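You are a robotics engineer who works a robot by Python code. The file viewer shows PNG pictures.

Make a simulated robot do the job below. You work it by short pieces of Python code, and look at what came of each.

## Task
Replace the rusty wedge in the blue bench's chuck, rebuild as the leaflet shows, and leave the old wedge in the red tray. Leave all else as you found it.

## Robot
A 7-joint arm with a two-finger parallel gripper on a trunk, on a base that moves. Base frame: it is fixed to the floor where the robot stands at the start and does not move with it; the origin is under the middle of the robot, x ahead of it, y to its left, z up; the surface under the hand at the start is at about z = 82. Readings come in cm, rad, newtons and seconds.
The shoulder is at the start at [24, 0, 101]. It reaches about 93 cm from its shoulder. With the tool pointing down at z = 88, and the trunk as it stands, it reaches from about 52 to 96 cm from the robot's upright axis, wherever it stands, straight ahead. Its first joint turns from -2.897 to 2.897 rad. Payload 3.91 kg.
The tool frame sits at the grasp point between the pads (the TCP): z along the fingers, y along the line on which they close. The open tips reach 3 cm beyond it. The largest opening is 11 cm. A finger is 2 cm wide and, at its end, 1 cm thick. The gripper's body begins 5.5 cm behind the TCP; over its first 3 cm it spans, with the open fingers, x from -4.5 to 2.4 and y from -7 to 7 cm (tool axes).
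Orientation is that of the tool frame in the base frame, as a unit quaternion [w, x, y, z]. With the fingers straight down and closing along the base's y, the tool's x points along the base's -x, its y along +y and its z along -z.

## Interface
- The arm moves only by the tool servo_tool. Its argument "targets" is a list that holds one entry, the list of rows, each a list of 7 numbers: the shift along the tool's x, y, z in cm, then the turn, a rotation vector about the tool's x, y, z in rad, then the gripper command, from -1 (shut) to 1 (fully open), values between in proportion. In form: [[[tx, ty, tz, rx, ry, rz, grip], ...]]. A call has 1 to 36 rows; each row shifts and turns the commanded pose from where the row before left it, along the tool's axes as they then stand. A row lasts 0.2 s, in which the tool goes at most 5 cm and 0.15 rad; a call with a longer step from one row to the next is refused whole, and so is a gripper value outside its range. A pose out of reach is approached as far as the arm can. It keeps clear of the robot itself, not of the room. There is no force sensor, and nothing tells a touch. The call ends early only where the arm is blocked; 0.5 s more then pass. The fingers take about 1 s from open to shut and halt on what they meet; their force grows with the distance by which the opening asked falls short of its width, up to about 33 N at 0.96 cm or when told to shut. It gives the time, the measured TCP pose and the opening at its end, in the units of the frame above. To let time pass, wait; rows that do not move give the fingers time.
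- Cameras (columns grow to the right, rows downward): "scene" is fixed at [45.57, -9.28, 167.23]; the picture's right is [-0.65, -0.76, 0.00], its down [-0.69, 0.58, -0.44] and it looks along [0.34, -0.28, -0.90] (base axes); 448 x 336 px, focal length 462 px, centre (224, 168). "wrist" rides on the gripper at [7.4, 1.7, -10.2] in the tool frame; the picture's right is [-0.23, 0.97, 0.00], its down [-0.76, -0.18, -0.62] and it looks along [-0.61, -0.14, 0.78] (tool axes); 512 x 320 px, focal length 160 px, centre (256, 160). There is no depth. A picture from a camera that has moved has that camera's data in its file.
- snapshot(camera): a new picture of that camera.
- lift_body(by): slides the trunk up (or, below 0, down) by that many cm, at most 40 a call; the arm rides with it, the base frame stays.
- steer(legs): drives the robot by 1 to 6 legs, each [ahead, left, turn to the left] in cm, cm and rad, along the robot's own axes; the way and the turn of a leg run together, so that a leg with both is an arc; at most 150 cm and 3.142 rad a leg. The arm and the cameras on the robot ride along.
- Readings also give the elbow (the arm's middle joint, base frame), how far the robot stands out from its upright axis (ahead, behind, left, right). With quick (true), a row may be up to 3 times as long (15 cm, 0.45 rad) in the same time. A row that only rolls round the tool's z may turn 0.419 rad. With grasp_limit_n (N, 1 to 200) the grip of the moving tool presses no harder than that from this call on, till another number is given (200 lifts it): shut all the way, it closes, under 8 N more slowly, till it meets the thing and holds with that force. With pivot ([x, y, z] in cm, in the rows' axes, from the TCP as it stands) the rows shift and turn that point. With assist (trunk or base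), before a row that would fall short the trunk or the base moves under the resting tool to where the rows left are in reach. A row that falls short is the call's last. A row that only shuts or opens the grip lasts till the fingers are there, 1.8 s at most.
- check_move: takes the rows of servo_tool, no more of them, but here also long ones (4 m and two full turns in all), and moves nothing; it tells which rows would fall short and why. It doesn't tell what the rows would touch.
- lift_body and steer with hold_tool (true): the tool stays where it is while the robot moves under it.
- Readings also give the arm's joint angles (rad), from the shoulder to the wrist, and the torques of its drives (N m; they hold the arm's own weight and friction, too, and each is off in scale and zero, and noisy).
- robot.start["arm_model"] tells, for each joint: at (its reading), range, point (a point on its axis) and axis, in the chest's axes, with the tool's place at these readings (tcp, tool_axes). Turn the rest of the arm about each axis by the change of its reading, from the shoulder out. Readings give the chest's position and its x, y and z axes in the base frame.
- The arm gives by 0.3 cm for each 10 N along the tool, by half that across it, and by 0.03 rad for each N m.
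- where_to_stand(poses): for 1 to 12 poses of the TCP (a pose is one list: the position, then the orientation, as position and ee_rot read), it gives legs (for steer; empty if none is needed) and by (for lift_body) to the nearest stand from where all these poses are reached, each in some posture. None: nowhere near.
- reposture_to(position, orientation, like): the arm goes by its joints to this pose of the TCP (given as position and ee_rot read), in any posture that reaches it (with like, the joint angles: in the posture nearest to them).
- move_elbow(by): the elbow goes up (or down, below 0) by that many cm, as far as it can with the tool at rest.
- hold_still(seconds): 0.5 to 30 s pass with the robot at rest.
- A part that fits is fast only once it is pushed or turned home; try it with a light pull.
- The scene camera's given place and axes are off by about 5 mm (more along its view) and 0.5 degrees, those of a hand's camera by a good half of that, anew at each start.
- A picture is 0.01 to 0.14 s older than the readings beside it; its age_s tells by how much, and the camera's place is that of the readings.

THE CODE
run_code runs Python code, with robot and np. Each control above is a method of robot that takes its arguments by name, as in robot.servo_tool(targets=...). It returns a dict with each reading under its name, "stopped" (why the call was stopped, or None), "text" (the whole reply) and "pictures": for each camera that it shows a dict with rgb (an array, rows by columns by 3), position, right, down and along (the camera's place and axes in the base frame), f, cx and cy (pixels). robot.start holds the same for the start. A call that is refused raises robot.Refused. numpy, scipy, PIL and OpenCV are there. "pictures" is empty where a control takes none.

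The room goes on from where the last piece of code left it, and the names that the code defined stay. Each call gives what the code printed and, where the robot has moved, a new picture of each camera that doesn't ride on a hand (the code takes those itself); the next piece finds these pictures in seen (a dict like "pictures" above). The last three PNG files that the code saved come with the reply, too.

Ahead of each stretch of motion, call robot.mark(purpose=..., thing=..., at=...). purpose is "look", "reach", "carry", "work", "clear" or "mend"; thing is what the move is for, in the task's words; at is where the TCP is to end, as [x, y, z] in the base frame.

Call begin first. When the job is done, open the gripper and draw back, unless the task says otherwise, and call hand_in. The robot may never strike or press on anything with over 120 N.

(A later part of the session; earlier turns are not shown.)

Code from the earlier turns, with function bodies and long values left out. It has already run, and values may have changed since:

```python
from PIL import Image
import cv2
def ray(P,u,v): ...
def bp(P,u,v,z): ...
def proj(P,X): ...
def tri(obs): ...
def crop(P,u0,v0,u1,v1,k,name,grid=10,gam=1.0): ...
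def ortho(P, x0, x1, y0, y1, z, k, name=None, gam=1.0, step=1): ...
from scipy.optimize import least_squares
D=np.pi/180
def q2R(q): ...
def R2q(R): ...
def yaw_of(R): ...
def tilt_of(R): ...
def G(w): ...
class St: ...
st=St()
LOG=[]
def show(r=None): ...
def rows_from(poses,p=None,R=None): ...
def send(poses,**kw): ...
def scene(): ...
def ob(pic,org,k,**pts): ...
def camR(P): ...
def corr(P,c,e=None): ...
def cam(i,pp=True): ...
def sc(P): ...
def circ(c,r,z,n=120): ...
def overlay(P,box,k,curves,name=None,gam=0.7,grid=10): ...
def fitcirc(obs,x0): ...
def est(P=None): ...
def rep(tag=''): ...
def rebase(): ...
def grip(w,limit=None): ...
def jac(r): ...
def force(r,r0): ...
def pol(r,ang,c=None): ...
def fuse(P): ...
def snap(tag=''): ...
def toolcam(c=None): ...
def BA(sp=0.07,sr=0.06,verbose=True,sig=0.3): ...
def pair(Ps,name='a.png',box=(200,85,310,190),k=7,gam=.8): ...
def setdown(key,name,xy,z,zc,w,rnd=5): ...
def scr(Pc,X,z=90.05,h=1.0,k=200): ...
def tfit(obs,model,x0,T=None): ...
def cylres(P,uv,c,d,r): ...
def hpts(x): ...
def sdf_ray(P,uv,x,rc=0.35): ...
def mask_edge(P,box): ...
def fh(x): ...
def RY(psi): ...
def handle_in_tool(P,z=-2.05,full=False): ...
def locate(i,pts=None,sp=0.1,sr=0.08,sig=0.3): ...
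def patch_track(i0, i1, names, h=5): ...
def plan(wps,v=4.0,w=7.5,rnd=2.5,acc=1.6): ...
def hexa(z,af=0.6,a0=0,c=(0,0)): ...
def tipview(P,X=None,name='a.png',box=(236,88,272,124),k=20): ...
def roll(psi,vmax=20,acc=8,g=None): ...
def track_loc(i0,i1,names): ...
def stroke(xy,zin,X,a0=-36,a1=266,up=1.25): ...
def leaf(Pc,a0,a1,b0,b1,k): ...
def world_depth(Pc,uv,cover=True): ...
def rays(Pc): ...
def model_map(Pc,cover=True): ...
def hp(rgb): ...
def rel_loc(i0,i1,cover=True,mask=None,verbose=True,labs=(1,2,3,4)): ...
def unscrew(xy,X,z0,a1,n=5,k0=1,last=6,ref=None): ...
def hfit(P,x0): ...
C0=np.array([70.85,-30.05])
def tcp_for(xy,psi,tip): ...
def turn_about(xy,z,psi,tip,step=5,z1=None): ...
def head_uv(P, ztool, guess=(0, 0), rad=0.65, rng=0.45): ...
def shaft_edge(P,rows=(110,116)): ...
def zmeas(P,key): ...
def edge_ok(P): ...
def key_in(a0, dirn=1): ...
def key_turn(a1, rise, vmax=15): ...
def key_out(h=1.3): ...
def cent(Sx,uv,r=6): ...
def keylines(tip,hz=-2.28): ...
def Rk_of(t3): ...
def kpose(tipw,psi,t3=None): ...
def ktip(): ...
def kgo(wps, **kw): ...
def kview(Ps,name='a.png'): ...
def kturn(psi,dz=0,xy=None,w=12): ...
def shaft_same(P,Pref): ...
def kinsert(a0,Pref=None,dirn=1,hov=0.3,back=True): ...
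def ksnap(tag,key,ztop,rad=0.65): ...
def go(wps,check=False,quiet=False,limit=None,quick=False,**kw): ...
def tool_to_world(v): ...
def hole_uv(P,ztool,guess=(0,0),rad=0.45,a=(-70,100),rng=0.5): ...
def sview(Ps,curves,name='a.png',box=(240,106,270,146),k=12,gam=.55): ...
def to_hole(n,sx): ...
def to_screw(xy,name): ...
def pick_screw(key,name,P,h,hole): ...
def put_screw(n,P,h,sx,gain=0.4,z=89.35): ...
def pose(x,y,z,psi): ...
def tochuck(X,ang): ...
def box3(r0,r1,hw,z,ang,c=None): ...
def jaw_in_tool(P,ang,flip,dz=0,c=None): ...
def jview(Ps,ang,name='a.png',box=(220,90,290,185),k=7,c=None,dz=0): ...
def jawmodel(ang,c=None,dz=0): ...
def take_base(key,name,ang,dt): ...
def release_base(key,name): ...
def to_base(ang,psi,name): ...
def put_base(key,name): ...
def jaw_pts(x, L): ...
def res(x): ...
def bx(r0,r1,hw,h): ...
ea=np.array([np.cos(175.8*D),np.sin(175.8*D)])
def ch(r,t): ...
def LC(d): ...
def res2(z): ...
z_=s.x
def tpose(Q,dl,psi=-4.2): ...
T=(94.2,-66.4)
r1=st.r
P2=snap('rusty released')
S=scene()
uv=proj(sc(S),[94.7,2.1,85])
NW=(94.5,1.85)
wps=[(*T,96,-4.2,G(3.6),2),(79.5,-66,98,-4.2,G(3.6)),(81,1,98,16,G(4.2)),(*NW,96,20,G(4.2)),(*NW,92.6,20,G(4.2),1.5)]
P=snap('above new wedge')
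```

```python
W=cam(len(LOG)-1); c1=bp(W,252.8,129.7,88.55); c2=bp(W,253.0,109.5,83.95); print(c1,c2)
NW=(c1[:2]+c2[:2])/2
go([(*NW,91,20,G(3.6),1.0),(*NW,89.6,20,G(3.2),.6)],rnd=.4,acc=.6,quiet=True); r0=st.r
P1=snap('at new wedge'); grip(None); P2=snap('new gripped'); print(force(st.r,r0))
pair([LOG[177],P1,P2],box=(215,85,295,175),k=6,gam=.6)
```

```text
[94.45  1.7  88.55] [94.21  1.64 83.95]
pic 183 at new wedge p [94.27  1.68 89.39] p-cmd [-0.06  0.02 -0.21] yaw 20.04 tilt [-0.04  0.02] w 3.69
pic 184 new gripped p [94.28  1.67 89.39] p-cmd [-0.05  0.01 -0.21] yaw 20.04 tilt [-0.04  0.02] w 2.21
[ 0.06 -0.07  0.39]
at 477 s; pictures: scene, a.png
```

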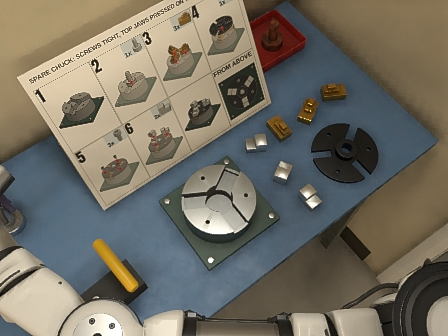

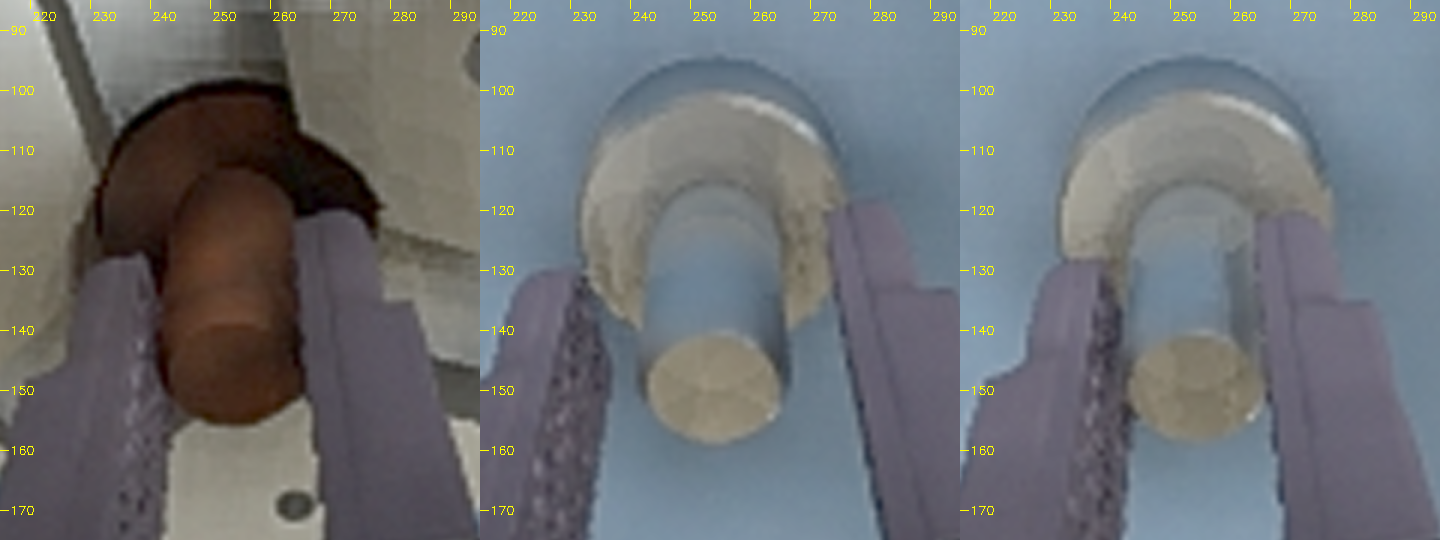

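```python
robot.mark(purpose='carry',thing='new wedge',at=[*C0,91.9])
wps=[(*NW,97,20,-1,2),(81,1,98.6,10,-1),(81,-22,98.6,-4.2,-1),(*C0,98.6,-4.2,-1),(*C0,96.6,-4.2,-1,1.0)]
go(wps,rnd=[4,6,6,1.2],v=3.2,acc=.9); r1=st.r
P=snap('new above bore'); i=len(LOG)-1
rel_loc(178,178,cover=False); rel_loc(178,i,cover=False)
pair([LOG[178],P],box=(200,70,310,180),k=7,gam=.6)
```

```text
t 481.5 pos [ 70.95 -30.08  96.62] d [ 0.1  -0.03  0.02] yaw -4.13 tilt [0.   0.11] w 2.18 stop None
   q [-1.19  1.8   1.45  2.29  1.32  1.51  2.11] tau [ 0.09 11.69 -8.97 -1.45  0.   -0.03  0.01] elb [51.74, 0.36, 118.15] chest [25.28, -30.61, 110.05]
pic 185 new above bore p [ 70.9  -30.05  96.66] p-cmd [ 0.05 -0.    0.06] yaw -4.20 tilt [0.03 0.18] w 2.18
178 rusty lifted n [ 0  0 14  0  9] med 0.0 tcp [70.944, -30.093, 96.326] yaw -4.35 tilt [ 0.1  -0.31] tip [ 70.96 -30.15  85.13]
185 new above bore n [ 0  0 12  0 11] med 0.1 tcp [70.959, -30.26, 96.76] yaw -4.23 tilt [0.05 0.11] tip [ 70.97 -30.24  85.56]
at 481 s; pictures: scene, a.png
```

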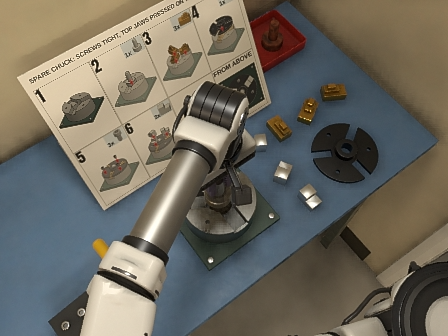

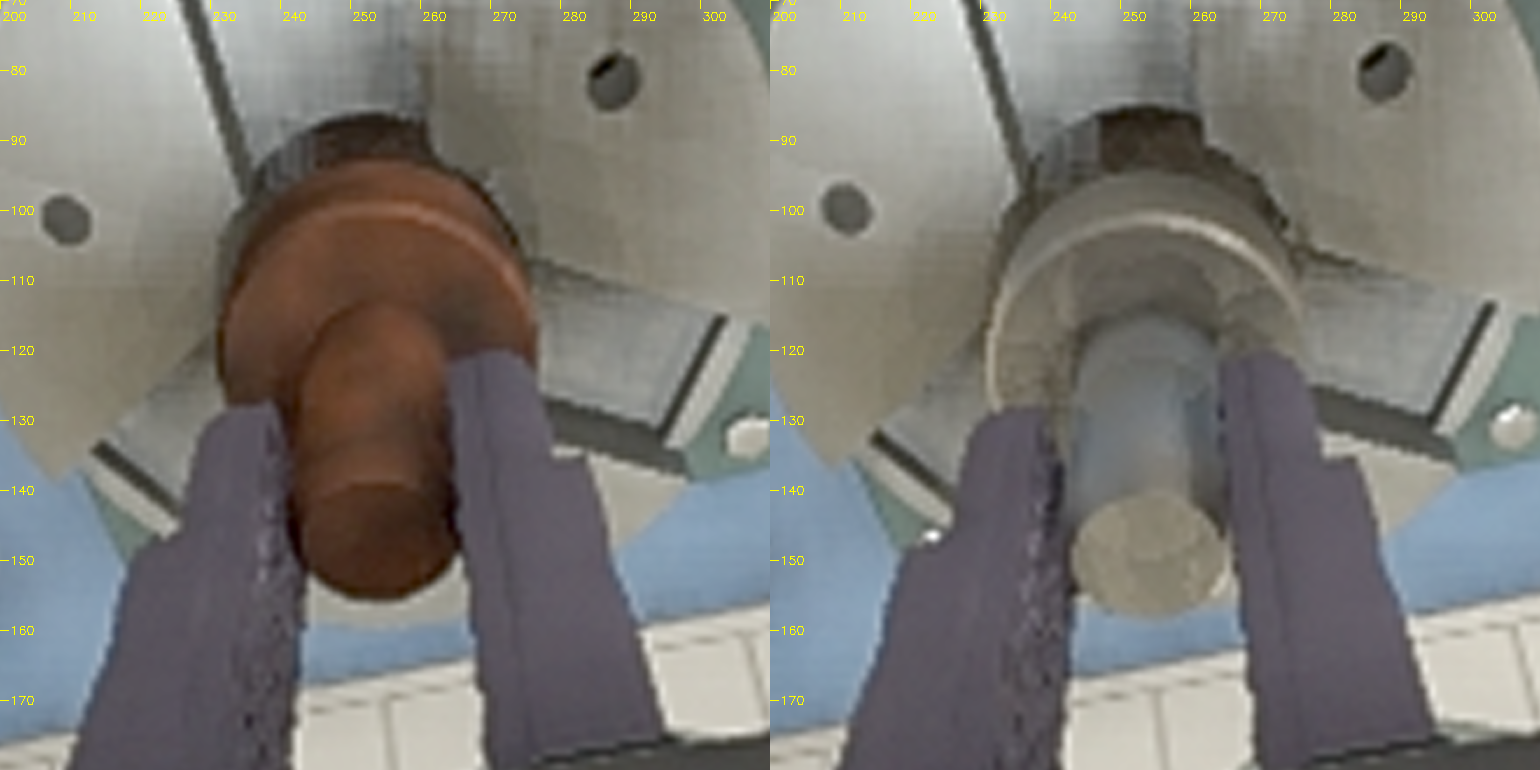

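```python
q=st.p[:2]+[-0.18,0.08]
go([(*q,96.2,-4.2,-1),(*q,95.3,-4.2,-1)],v=.35,rnd=.1,acc=.3,quiet=True); P=snap('new entering'); F=force(st.r,r1); print(F)
if F[2]<4:
    go([(*q,93.0,-4.2,-1,.6)],acc=.3,quiet=True); P=snap('new in'); F=force(st.r,r1); print(F)
    if F[2]<4:
        for z in (92.0,91.7,91.45):
            go([(*q,z,-4.2,-1,.35)],acc=.3,quiet=True); P=snap('new seat'); F=force(st.r,r1); print(F)
            if F[2]>4.5: break
pair([LOG[177],P],box=(200,70,310,180),k=7,gam=.6)
```

```text
pic 186 new entering p [ 70.78 -30.06  95.36] p-cmd [ 0.11 -0.09  0.06] yaw -4.23 tilt [0.07 0.13] w 2.18
[-0.16 -0.07 -0.89]
pic 187 new in p [ 70.76 -30.04  92.94] p-cmd [ 0.09 -0.07 -0.06] yaw -4.30 tilt [-0.    0.16] w 2.18
[-0.54  0.06 -0.1 ]
pic 188 new seat p [ 70.71 -30.    91.93] p-cmd [ 0.04 -0.03 -0.07] yaw -4.22 tilt [-0.05  0.05] w 2.18
[-0.6  -0.35  0.22]
pic 189 new seat p [ 70.71 -29.95  91.75] p-cmd [0.04 0.02 0.05] yaw -4.22 tilt [0.02 0.09] w 2.18
[-0.15 -0.41  0.42]
pic 190 new seat p [ 70.7  -30.    91.82] p-cmd [ 0.03 -0.03  0.37] yaw -4.21 tilt [0.17 0.15] w 2.18
[0.77 1.97 7.63]
at 487 s; pictures: scene, a.png
```

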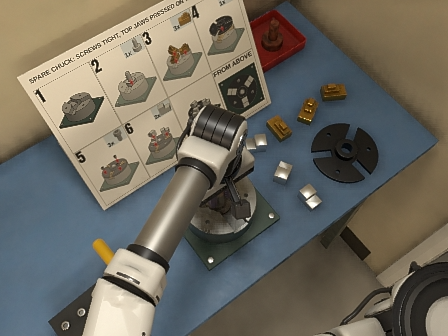

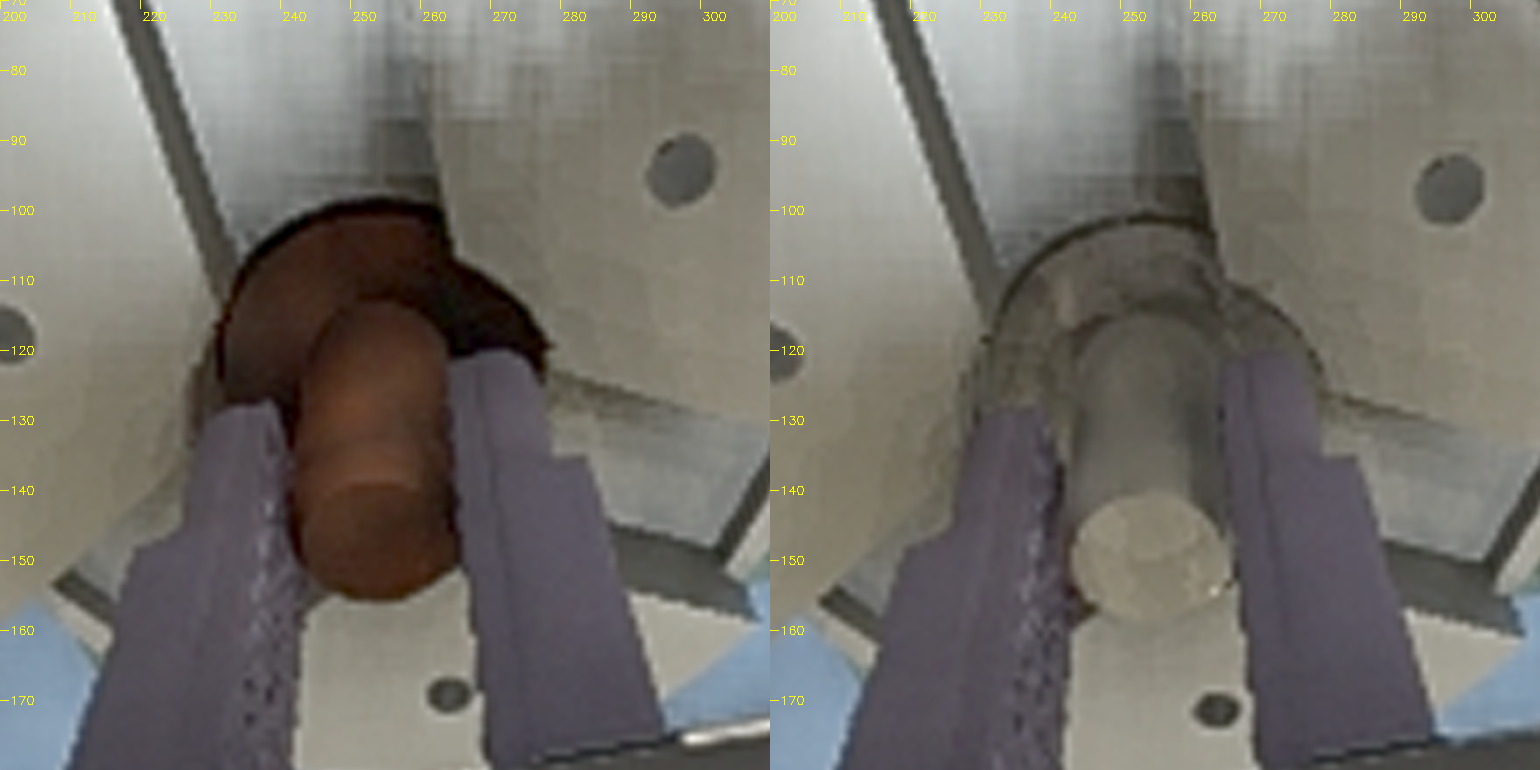

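```python
JD=z_[6:18].copy(); print(JD)
def jaw_at(c,ang,z0,L):  # c: point of the jaw at r=4, z0: its base
    e=np.array([np.cos(ang*D),np.sin(ang*D),0]); n=np.array([-e[1],e[0],0]); L=np.atleast_2d(np.array(L,float))
    return np.r_[c,z0]+np.outer(L[:,0]-4,e)+np.outer(L[:,1],n)+np.outer(L[:,2],[0,0,1])
def jcurves(c,ang,z0):
    r0,r1,hw,hb,ra,rb,wr,hr,ta,tb,wt,ht=JD
    return [jaw_at(c,ang,z0,m) for m in (bx(r0,r1,hw,hb),bx(ra,rb,wr,hr),bx(ta,tb,wt,ht))]
L=LC(JD); o={'bo':(235,109.5),'bo_':(260,101),'bi':(246.5,149.5),'bi_':(266.5,141),'bo0':(229.5,106.5)}
s=least_squares(lambda x:np.r_[(proj(cam(175),jaw_at(x[:2],x[2],x[3],[L[k] for k in o]))-list(o.values())).ravel(),(x[3]-82.0)*10],[75.5,-52,175.8,82]); print(s.x,np.round(s.fun,1)); ja=s.x
robot.mark(purpose='clear',thing='new wedge',at=[*st.p[:2],96])
grip(3.6); P=snap('new released')
qa=ja[:2]
robot.mark(purpose='reach',thing='near base jaw',at=[*qa,85.9])
psi=ja[2]-180
go([(*st.p[:2],96.5,-4.2,G(3.8),2),(*qa,95,psi,G(4.4)),(*qa,89.3,psi,G(4.4),1.8)],rnd=[1.5,4],acc=1.2)
P2=snap('above a'); W=cam(len(LOG)-1)
Image.fromarray(np.hstack([crop(P,200,70,310,180,7,None,gam=.6),overlay(W,(200,70,310,180),7,jcurves(ja[:2],ja[2],ja[3]),gam=.6)])).save('a.png')
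```

```text
[1.34 6.29 1.46 1.84 3.02 6.15 0.73 2.73 3.96 5.48 0.46 3.59]
[ 76.25 -51.27 173.32  81.99] [ 0.1  0.5  0.1 -0.  -0.5  0.4  0.4 -0.3 -0.1 -0.5 -0.1]
pic 191 new released p [ 70.71 -29.96  91.67] p-cmd [0.04 0.01 0.22] yaw -4.28 tilt [0.21 0.1 ] w 3.57
t 491.1 pos [ 76.39 -51.35  89.22] d [ 0.14 -0.08 -0.08] yaw -6.42 tilt [ 0.11 -0.01] w 4.46 stop None
   q [-0.5   1.74  1.68  1.96  1.46  1.4   1.81] tau [-0.25 13.81 -8.87 -0.46  0.07 -0.07 -0.03] elb [68.25, -16.55, 115.64] chest [25.29, -30.57, 109.98]
pic 192 above a p [ 76.42 -51.27  89.36] p-cmd [ 0.17 -0.01  0.06] yaw -6.44 tilt [0.26 0.12] w 4.46
at 491 s; pictures: scene, a.png
```

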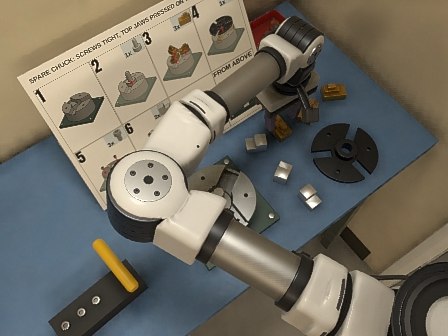

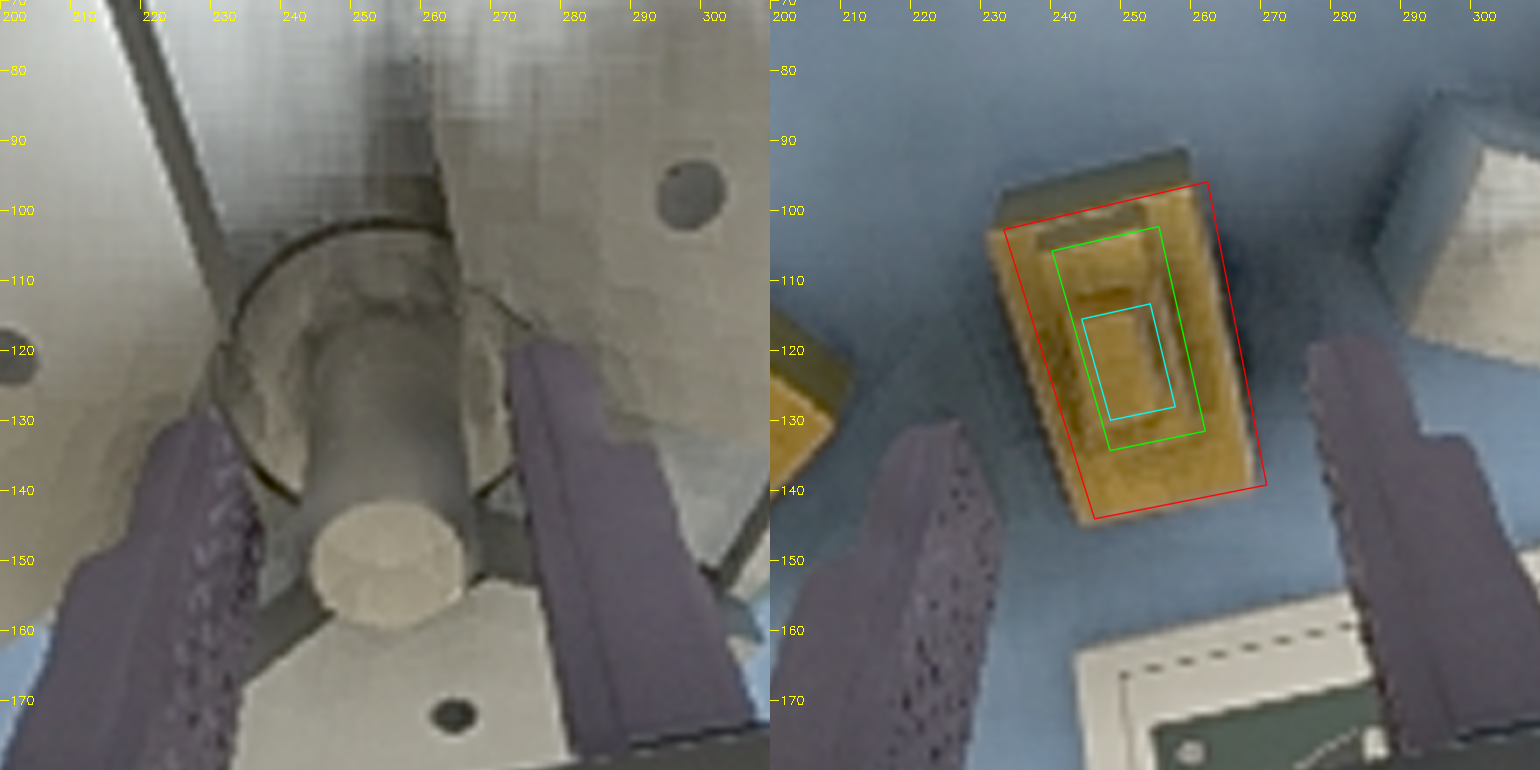

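```python
print(bp(W,290,117,85.3),bp(W,286,105,82))
qa=qa+np.array([-0.03-0.08,-0.22])
go([(*qa,88,psi,G(3.9),1.2),(*qa,86.1,psi,G(3.6),.6)],rnd=.4,acc=.6,quiet=True); r0=st.r
P1=snap('at a body'); grip(None); P2=snap('a body gripped'); print(force(st.r,r0))
TC=toolcam()
def held(P,name=None):
    pass
pair([P1,P2],box=(210,90,300,185),k=8,gam=.6)
```

```text
[ 76.42 -47.6   85.3 ] [ 76.51 -47.49  82.  ]
pic 193 at a body p [ 76.33 -51.55  86.28] p-cmd [ 0.19 -0.07  0.18] yaw -6.44 tilt [0.22 0.14] w 3.59
pic 194 a body gripped p [ 76.32 -51.56  86.29] p-cmd [ 0.18 -0.07  0.19] yaw -6.44 tilt [0.22 0.19] w 2.95
[ 0.05 -0.23 -1.18]
at 494 s; pictures: scene, a.png
```

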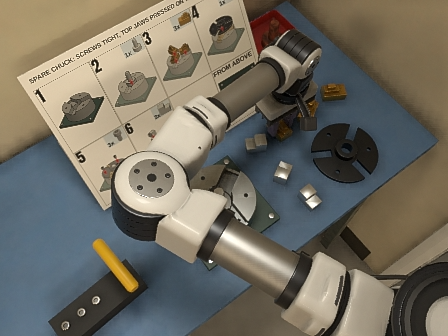

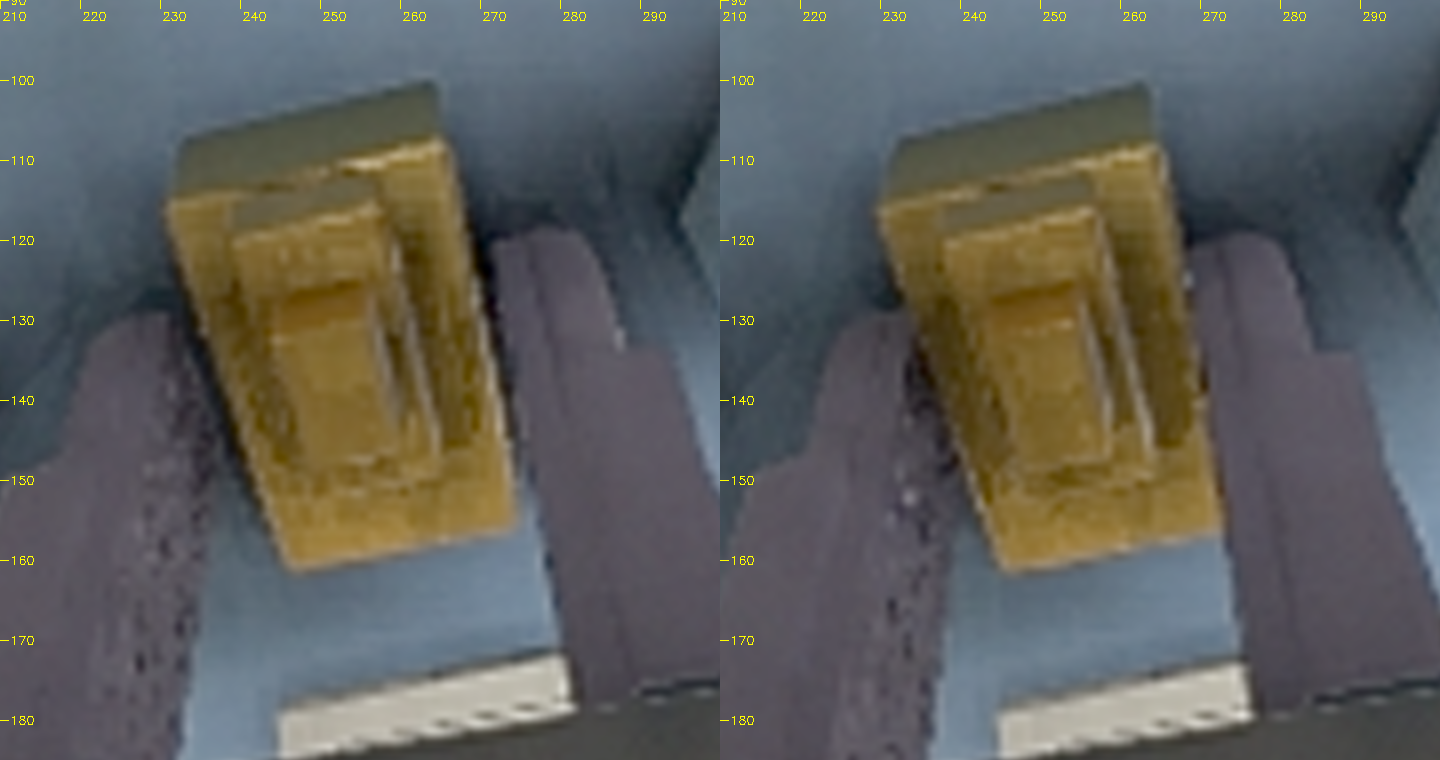

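```python
TC=toolcam()
def jtool(x,Ls,sgn=1):
    # x: tool x of jaw point r=4, tool y, tool z of jaw base ; sgn=+1: outer end toward camera
    Ls=np.atleast_2d(np.array(Ls,float)); return np.stack([x[0]+sgn*(Ls[:,0]-4),x[1]-sgn*Ls[:,1],x[2]-Ls[:,2]],1)
def jfit(o,sgn=1):
    L=LC(JD); s=least_squares(lambda x:(proj(TC,jtool(x,[L[k] for k in o],sgn))-list(o.values())).ravel(),[0,0,4]); print('x(r=4),y,zbase',np.round(s.x,2),'res',np.round(s.fun,1)); return s.x
xh=jfit({'bo':(229.8,116),'bo_':(265.3,107.8),'bi':(245.3,161.8),'bi_':(273,156.3),'bo0':(231.8,107.5),'ro':(238,119.7),'ro_':(256.5,115.7),'to':(243.5,132),'to_':(254.7,130)})
print('overlap',3.2-(xh[2]-JD[3]))
```

```text
x(r=4),y,zbase [0.25 0.05 4.06] res [-0.1 -0.3 -0.6 -0.   0.4 -0.4  1.3 -0.2  0.4  0.  -0.2  0.4 -0.2  0.3 -0.6  0.3  0.1 -0.3]
overlap 0.9781565785758226
at 494 s; pictures: none, as the robot has not moved
```

```python
grip(3.5)
go([(*(st.p[:2]+[-0.12,0]),85.75,psi,st.g)],v=.3,acc=.4,quiet=True)
grip(None); P2=snap('a body gripped'); print(force(st.r,r0)); ia=len(LOG)-1
crop(P2,210,90,300,185,9,'a.png',gam=.6)
```

```text
pic 195 a body gripped p [ 76.18 -51.5   85.83] p-cmd [ 0.16 -0.02  0.08] yaw -6.42 tilt [-0.13 -0.15] w 3.0
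[ 0.37 -0.61 -0.28]
at 496 s; pictures: scene, a.png
```

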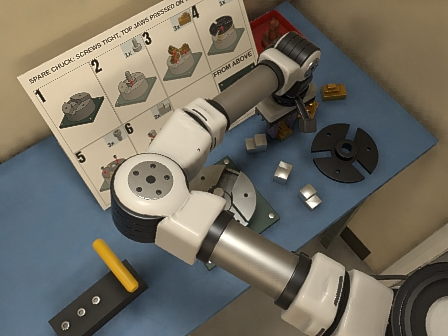

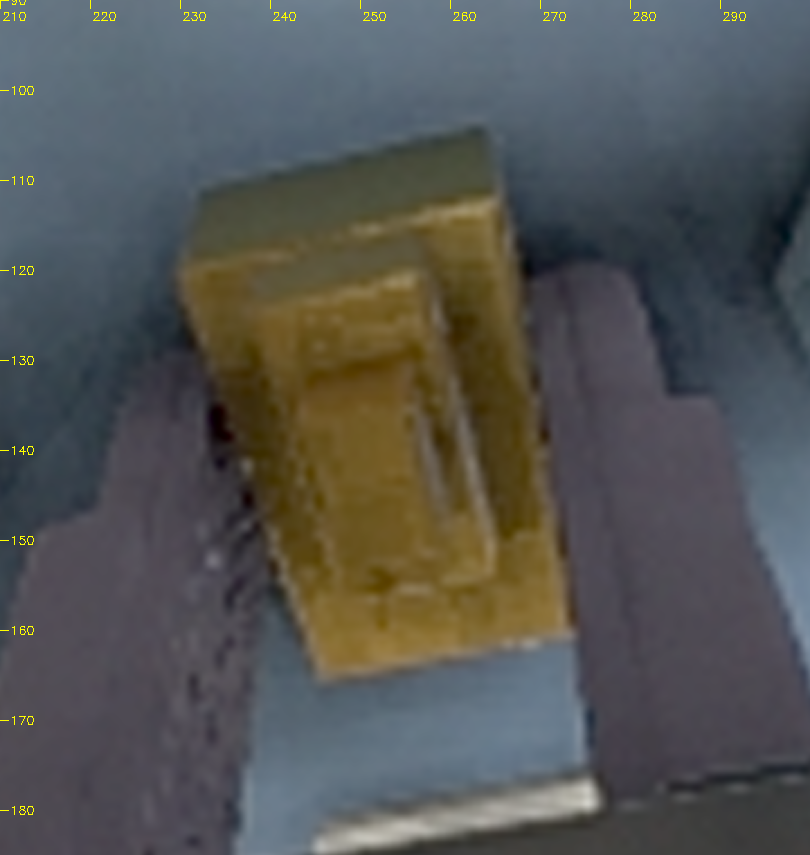

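```python
def jx(o,ztop):
    X={k:bp(TC,*v,ztop) for k,v in o.items()}
    for k in X: print('  ',k,np.round(X[k],2))
    m=np.mean(list(X.values()),0); print('mid',np.round(m,2)); return m
crop(LOG[160],210,90,300,185,9,'b.png',gam=.6)
m1=jx({'bo':(229.8,119.7),'bo_':(265.7,111.8),'bi':(245.3,165.8),'bi_':(273.6,160.5)},85.83-83.82)
robot.mark(purpose='carry',thing='near base jaw',at=[*pol(3.9,175.8),91.8])
q=pol(4.0,175.8)
go([(*st.p[:2],94.5,psi,-1,1.5),(*ch(4.3,5),94.2,-4.2,-1),(*ch(4.3,0),94.0,-4.2,-1,1.2),(*ch(4.1,0),92.9,-4.2,-1,.4)],rnd=[4,3,.6],v=2.5,acc=.5); r1=st.r
P=snap('a over slot')
rel_loc(167,167,cover=False); 
pair([LOG[ia],P],box=(210,85,300,185),k=8,gam=.6)
```

```text
bo [ 2.3  -1.46  2.01]
   bo_ [2.29 1.53 2.01]
   bi [-2.79 -1.54  2.01]
   bi_ [-2.77  1.36  2.01]
mid [-0.24 -0.03  2.01]
t 500.7 pos [ 66.87 -29.76  93.  ] d [ 0.11 -0.01  0.1 ] yaw -4.13 tilt [-0.12 -0.22] w 3.0 stop None
   q [-1.26  1.76  1.52  2.43  1.41  1.45  2.05] tau [ 0.24 10.47 -7.69 -1.54 -0.01 -0.07  0.01] elb [49.57, 2.1, 116.92] chest [25.31, -30.57, 109.97]
pic 196 a over slot p [ 66.85 -29.73  93.05] p-cmd [0.09 0.02 0.15] yaw -4.10 tilt [ 0.03 -0.18] w 3.0
167 astride a n [ 0  0 13  0 13] med 0.0 tcp [66.744, -29.687, 92.162] yaw -4.11 tilt [ 0.26 -0.17] tip [ 66.79 -29.72  80.96]
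at 501 s; pictures: scene, b.png, a.png
```

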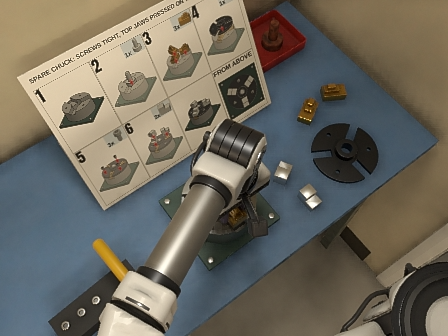

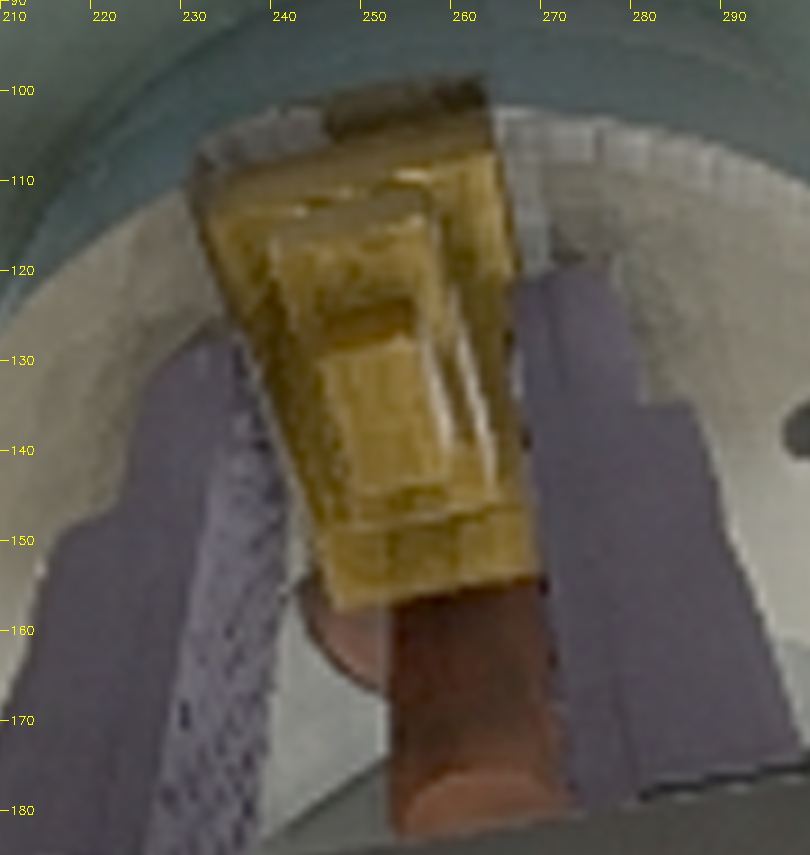

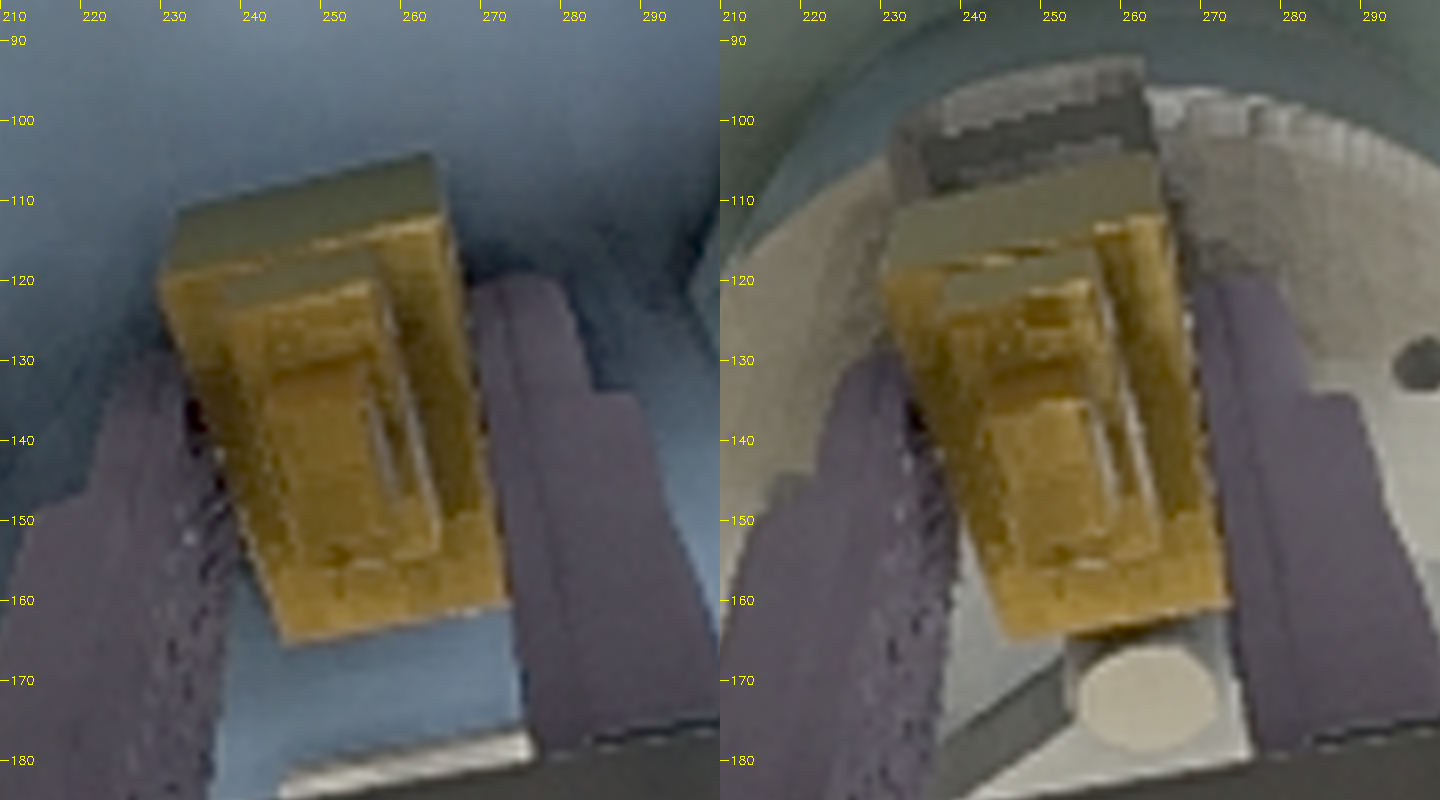

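```python
m0=jx({'bo':(232.2,114),'bo_':(265.2,106.5),'bi':(246.8,158),'bi_':(272.5,153.5)},91.99-88.55)
p0,R0_=rel_loc(160,160,cover=False); p1,R1_=rel_loc(160,196,cover=False)
X0=p0+R0_.apply(m0); X1=p1+R1_.apply(m1); print(tochuck(X0,175.8),tochuck(X1,175.8),X0,X1)
p2,R2_=rel_loc(172,172,cover=False); p3,R3_=rel_loc(172,196,cover=False); print(tochuck(p3+R3_.apply(m1),175.8))
```

```text
bo [ 2.19 -1.45  3.44]
   bo_ [2.18 1.55 3.44]
   bi [-2.92 -1.48  3.44]
   bi_ [-2.96  1.35  3.44]
mid [-0.38 -0.01  3.44]
160 at near base jaw n [ 0  0 12  0 13] med 0.01 tcp [66.631, -29.775, 91.992] yaw -4.32 tilt [-0.07 -0.22] tip [ 66.62 -29.82  80.79]
196 a over slot n [ 0  0 12  0 12] med 0.23 tcp [66.857, -29.793, 93.058] yaw -4.12 tilt [ 0.06 -0.12] tip [ 66.87 -29.82  81.86]
[3.85 0.06] [3.75 0.06] [ 67.   -29.83  88.55] [ 67.1  -29.84  91.05]
172 a lifted tilted n [ 0  0  9  0 10] med 0.0 tcp [66.461, -29.557, 94.027] yaw -4.21 tilt [0.04 0.18] tip [ 66.47 -29.52  82.83]
196 a over slot n [ 0  0 10  0 13] med 0.12 tcp [66.882, -29.746, 93.054] yaw -4.25 tilt [ 0.02 -0.22] tip [ 66.89 -29.79  81.85]
[3.73 0.02]
at 501 s; pictures: none, as the robot has not moved
```

```python
q=st.p[:2]+0.08*ea
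go([(*q,92.5,-4.2,-1,.3),(*q,91.8,-4.2,-1,.25)],rnd=.1,acc=.3,quiet=True); P=snap('a in slot'); print(force(st.r,r1))
p1,R1_=rel_loc(160,len(LOG)-1,cover=False); print(tochuck(p1+R1_.apply(m1),175.8))
pair([LOG[160],P],box=(210,85,300,185),k=8,gam=.6)
```

```text
pic 197 a in slot p [ 66.82 -29.74  91.86] p-cmd [ 0.14 -0.    0.06] yaw -4.09 tilt [ 0.01 -0.22] w 3.0
[0.19 0.06 0.81]
197 a in slot n [ 0  0 12  0 13] med 0.14 tcp [66.825, -29.73, 91.831] yaw -4.12 tilt [-0.02 -0.28] tip [ 66.82 -29.78  80.63]
[3.79 0.01]
at 502 s; pictures: scene, a.png
```

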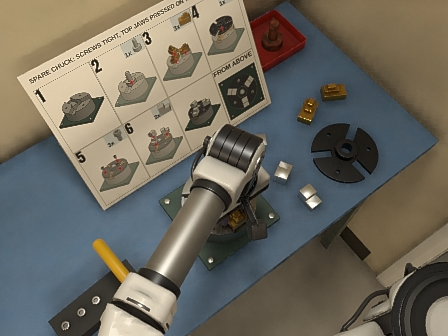

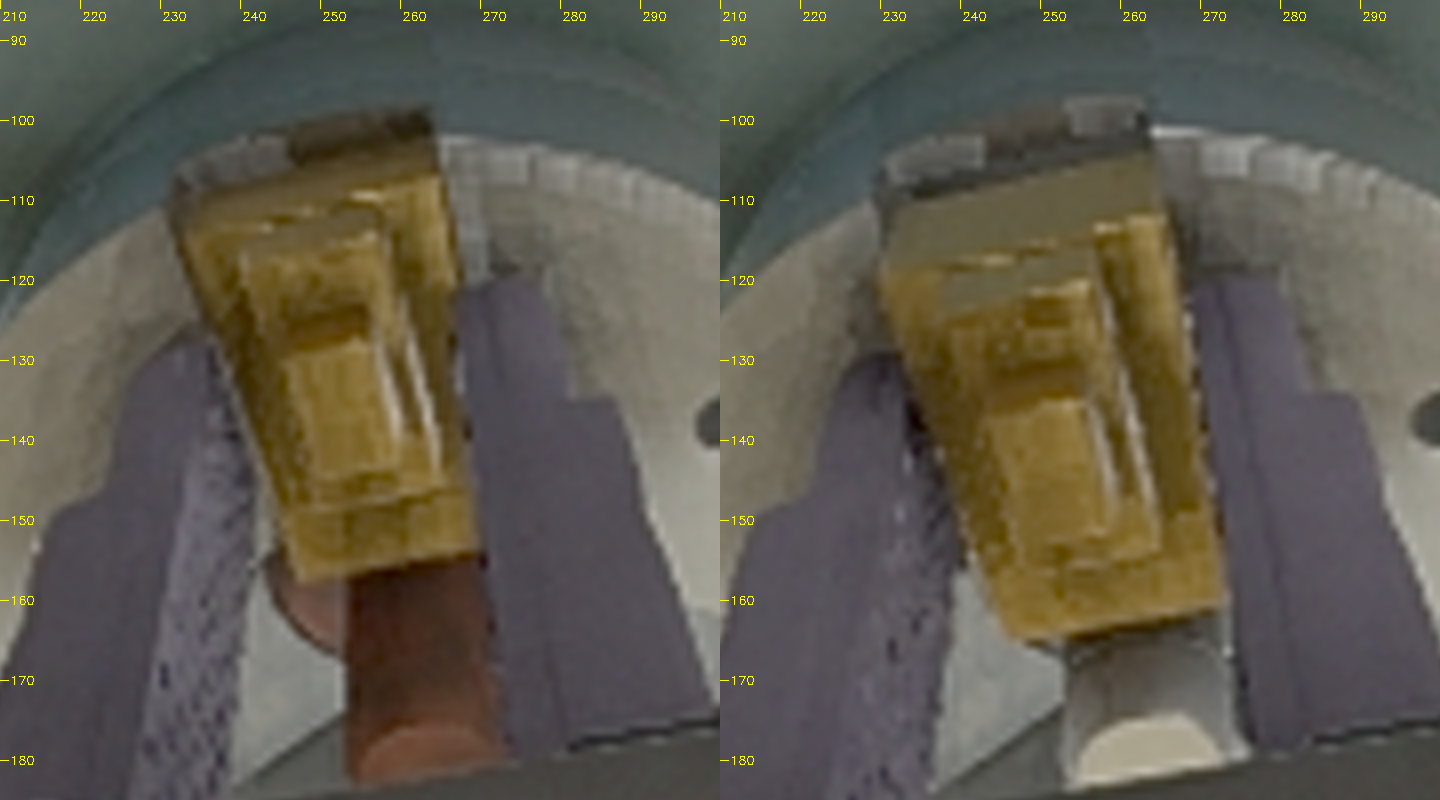

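```python
robot.mark(purpose='clear',thing='near base jaw',at=[*st.p[:2],96])
grip(4.0); P=snap('a home')
p1,R1_=rel_loc(160,len(LOG)-1,cover=False)
Wc=cam(len(LOG)-1)
Image.fromarray(np.hstack([overlay(cam(160),(210,85,300,185),8,jcurves(pol(4.03,175.8),175.8,86.71),gam=.6),overlay(Wc,(210,85,300,185),8,jcurves(pol(4.03,175.8),175.8,86.71),gam=.6)])).save('a.png')
ims=[overlay(cam(i),(210,85,300,185),8,jcurves(c,ang,82.0),gam=.6) for i,c,ang in ((159,np.array([75.63,-66.54])-pol(.3,55.8)+C0,55.8),(154,np.array([75.63,-59.48])-pol(.3,-64.2)+C0,-64.2))]
Image.fromarray(np.hstack(ims)).save('b.png')
```

```text
pic 198 a home p [ 66.82 -29.76  91.86] p-cmd [ 0.14 -0.01  0.06] yaw -4.09 tilt [ 0.03 -0.22] w 3.97
198 a home n [ 0  0 12  0  9] med 0.11 tcp [66.83, -29.749, 91.797] yaw -4.14 tilt [ 0.01 -0.26] tip [ 66.83 -29.8   80.6 ]
at 503 s; pictures: scene, a.png, b.png
```

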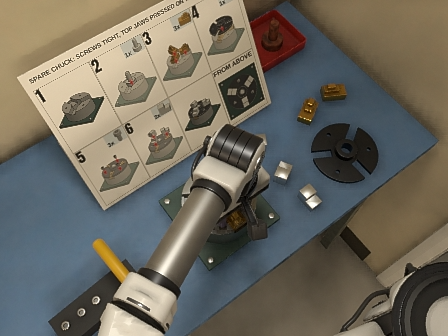

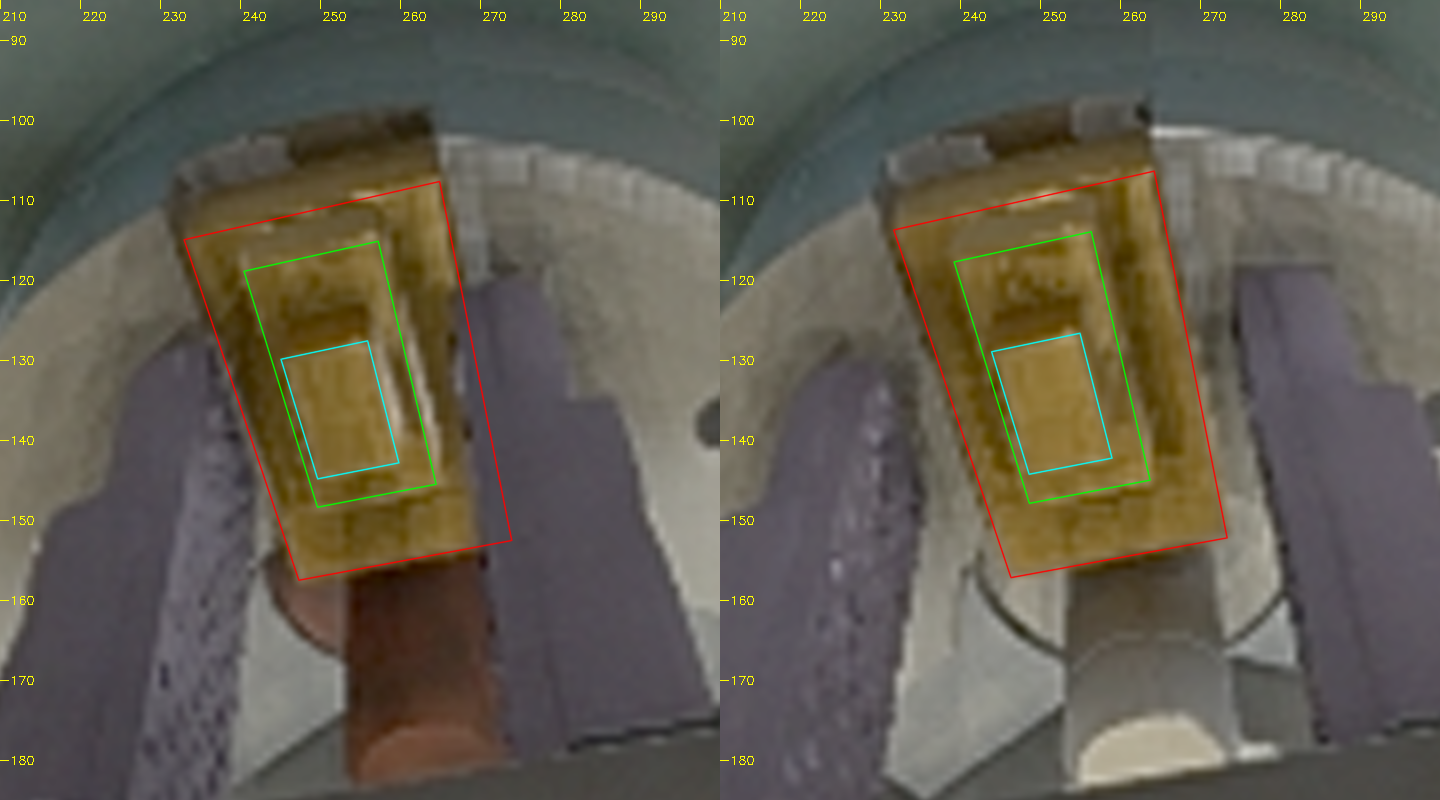

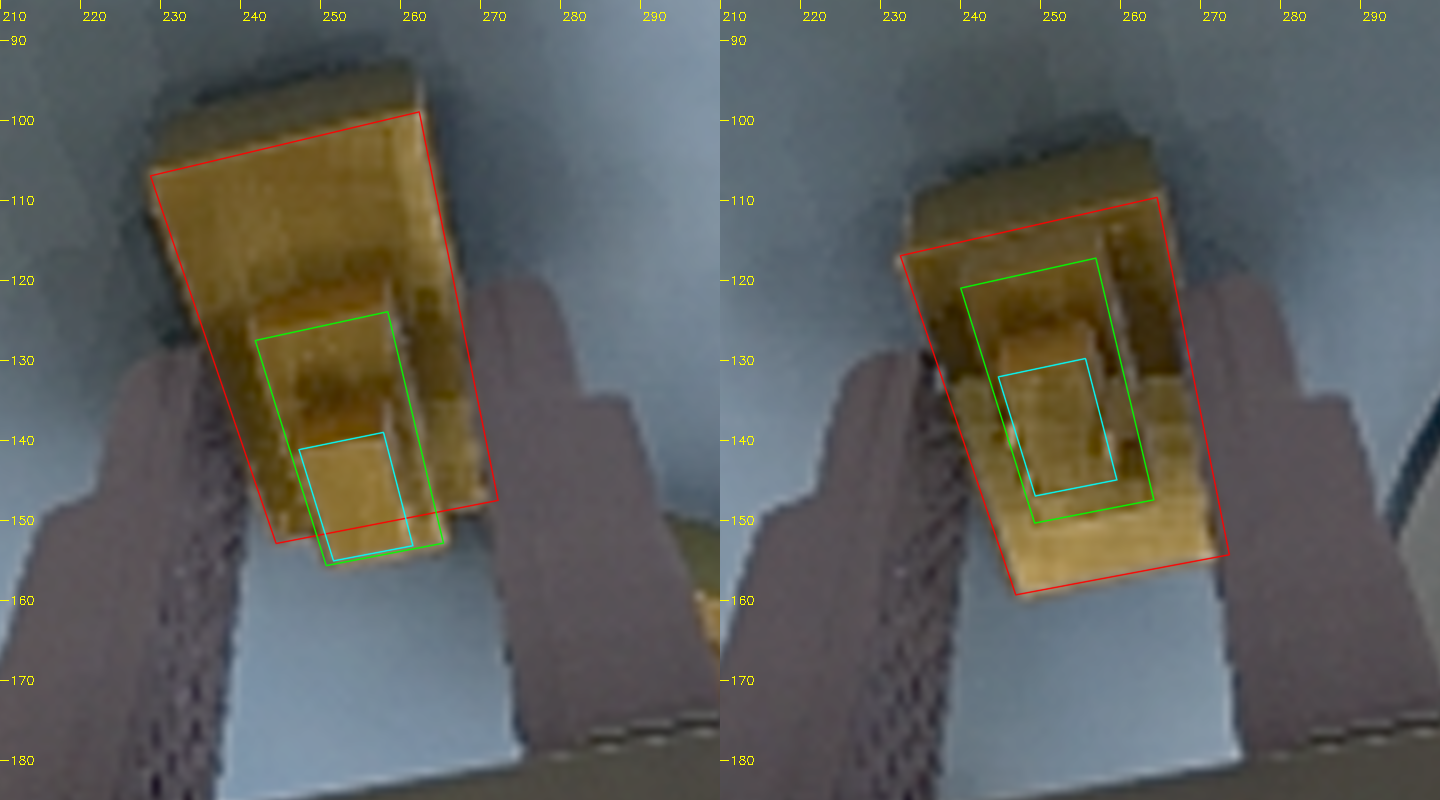

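```python
JB={'b':(np.array([75.63,-66.54])-pol(.3,55.8)+C0,55.8,55.8),'c':(np.array([75.63,-59.48])-pol(.3,-64.2)+C0,-64.2,115.8)}
def fetch_base(key,name):
    c,ang,psi=JB[key]; robot.mark(purpose='reach',thing=name,at=[*c,85.8])
    go([(*st.p[:2],96.3,st.psi,G(4.2),2),(*c,94,psi,G(4.2)),(*c,88.5,psi,G(4.2),1.8),(*c,86.1,psi,G(4.1),.6)],rnd=[1.5,4,.5],acc=1.2,quiet=True); r0=st.r
    P=snap('at '+key); d=np.r_[c,85.82]-P['p']; print('corr',d)
    go([(*(st.p+d),psi,G(3.5))],v=.3,acc=.4,quiet=True); P1=snap('at '+key); print(force(st.r,r0))
    return P1
P1=fetch_base('b','left base jaw')
overlay(cam(len(LOG)-1),(210,85,300,185),8,jcurves(JB['b'][0],55.8,82),'a.png',gam=.6)
```

```text
pic 199 at b p [ 75.81 -66.96  86.29] p-cmd [ 0.35 -0.17  0.19] yaw 55.78 tilt [0.35 0.09] w 4.15
corr [-0.35  0.17 -0.47]
pic 200 at b p [ 75.34 -66.81  85.81] p-cmd [ 0.22 -0.19  0.18] yaw 55.72 tilt [ 0.31 -0.01] w 3.44
[ 0.54 -0.65  0.05]
at 509 s; pictures: scene, a.png
```

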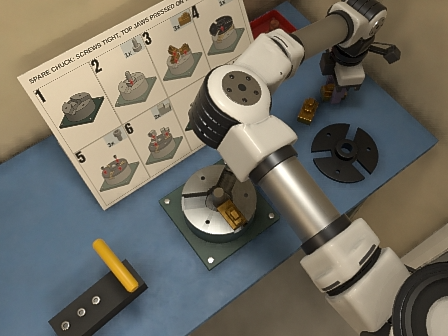

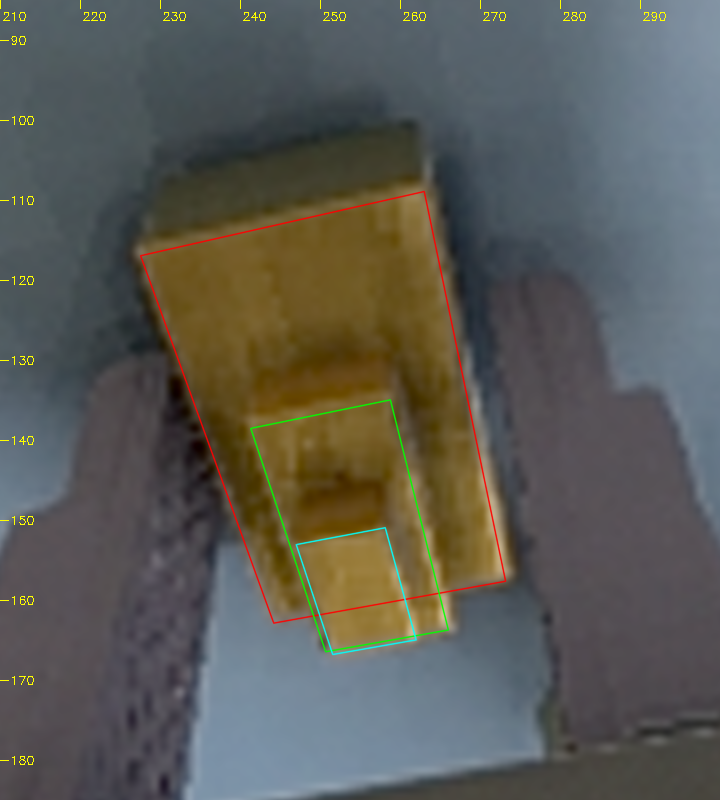

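```python
grip(None); P2=snap('b body gripped'); ib=len(LOG)-1
def chb(r,t,ang): return C0+r*np.array([np.cos(ang*D),np.sin(ang*D)])+t*np.array([-np.sin(ang*D),np.cos(ang*D)])
robot.mark(purpose='carry',thing='left base jaw',at=[*pol(3.95,55.8),91.8])
psi=55.8
go([(*st.p[:2],92,psi,-1,1.5),(75.3,-42,96.5,psi,-1),(*chb(4.35,-0.2,55.8),96.5,psi,-1,2),(*chb(4.2,0,55.8),94.0,psi,-1,1.0),(*chb(4.0,0,55.8),92.9,psi,-1,.4)],rnd=[4,5,1.6,.5],v=2.8,acc=.5); r1=st.r
P=snap('b over slot')
pair([LOG[ib],P],box=(210,85,300,185),k=8,gam=.6)
crop(LOG[155],210,85,300,185,8,'b.png',gam=.6)
```

```text
pic 201 b body gripped p [ 75.34 -66.81  85.81] p-cmd [ 0.22 -0.19  0.18] yaw 55.72 tilt [ 0.31 -0.02] w 2.97
t 516.1 pos [ 73.1  -26.87  92.93] d [ 0.   -0.13  0.03] yaw 55.69 tilt [-0.05  0.1 ] w 2.97 stop None
   q [-1.22  1.82  1.59  2.23  1.39  1.41  1.18] tau [-0.04 12.66 -8.75 -1.65 -0.14  0.13 -0.04] elb [50.45, 1.19, 118.7] chest [25.32, -30.56, 110.14]
pic 202 b over slot p [ 73.14 -26.86  93.  ] p-cmd [ 0.04 -0.12  0.1 ] yaw 55.76 tilt [-0.02  0.05] w 2.97
at 516 s; pictures: scene, a.png, b.png
```

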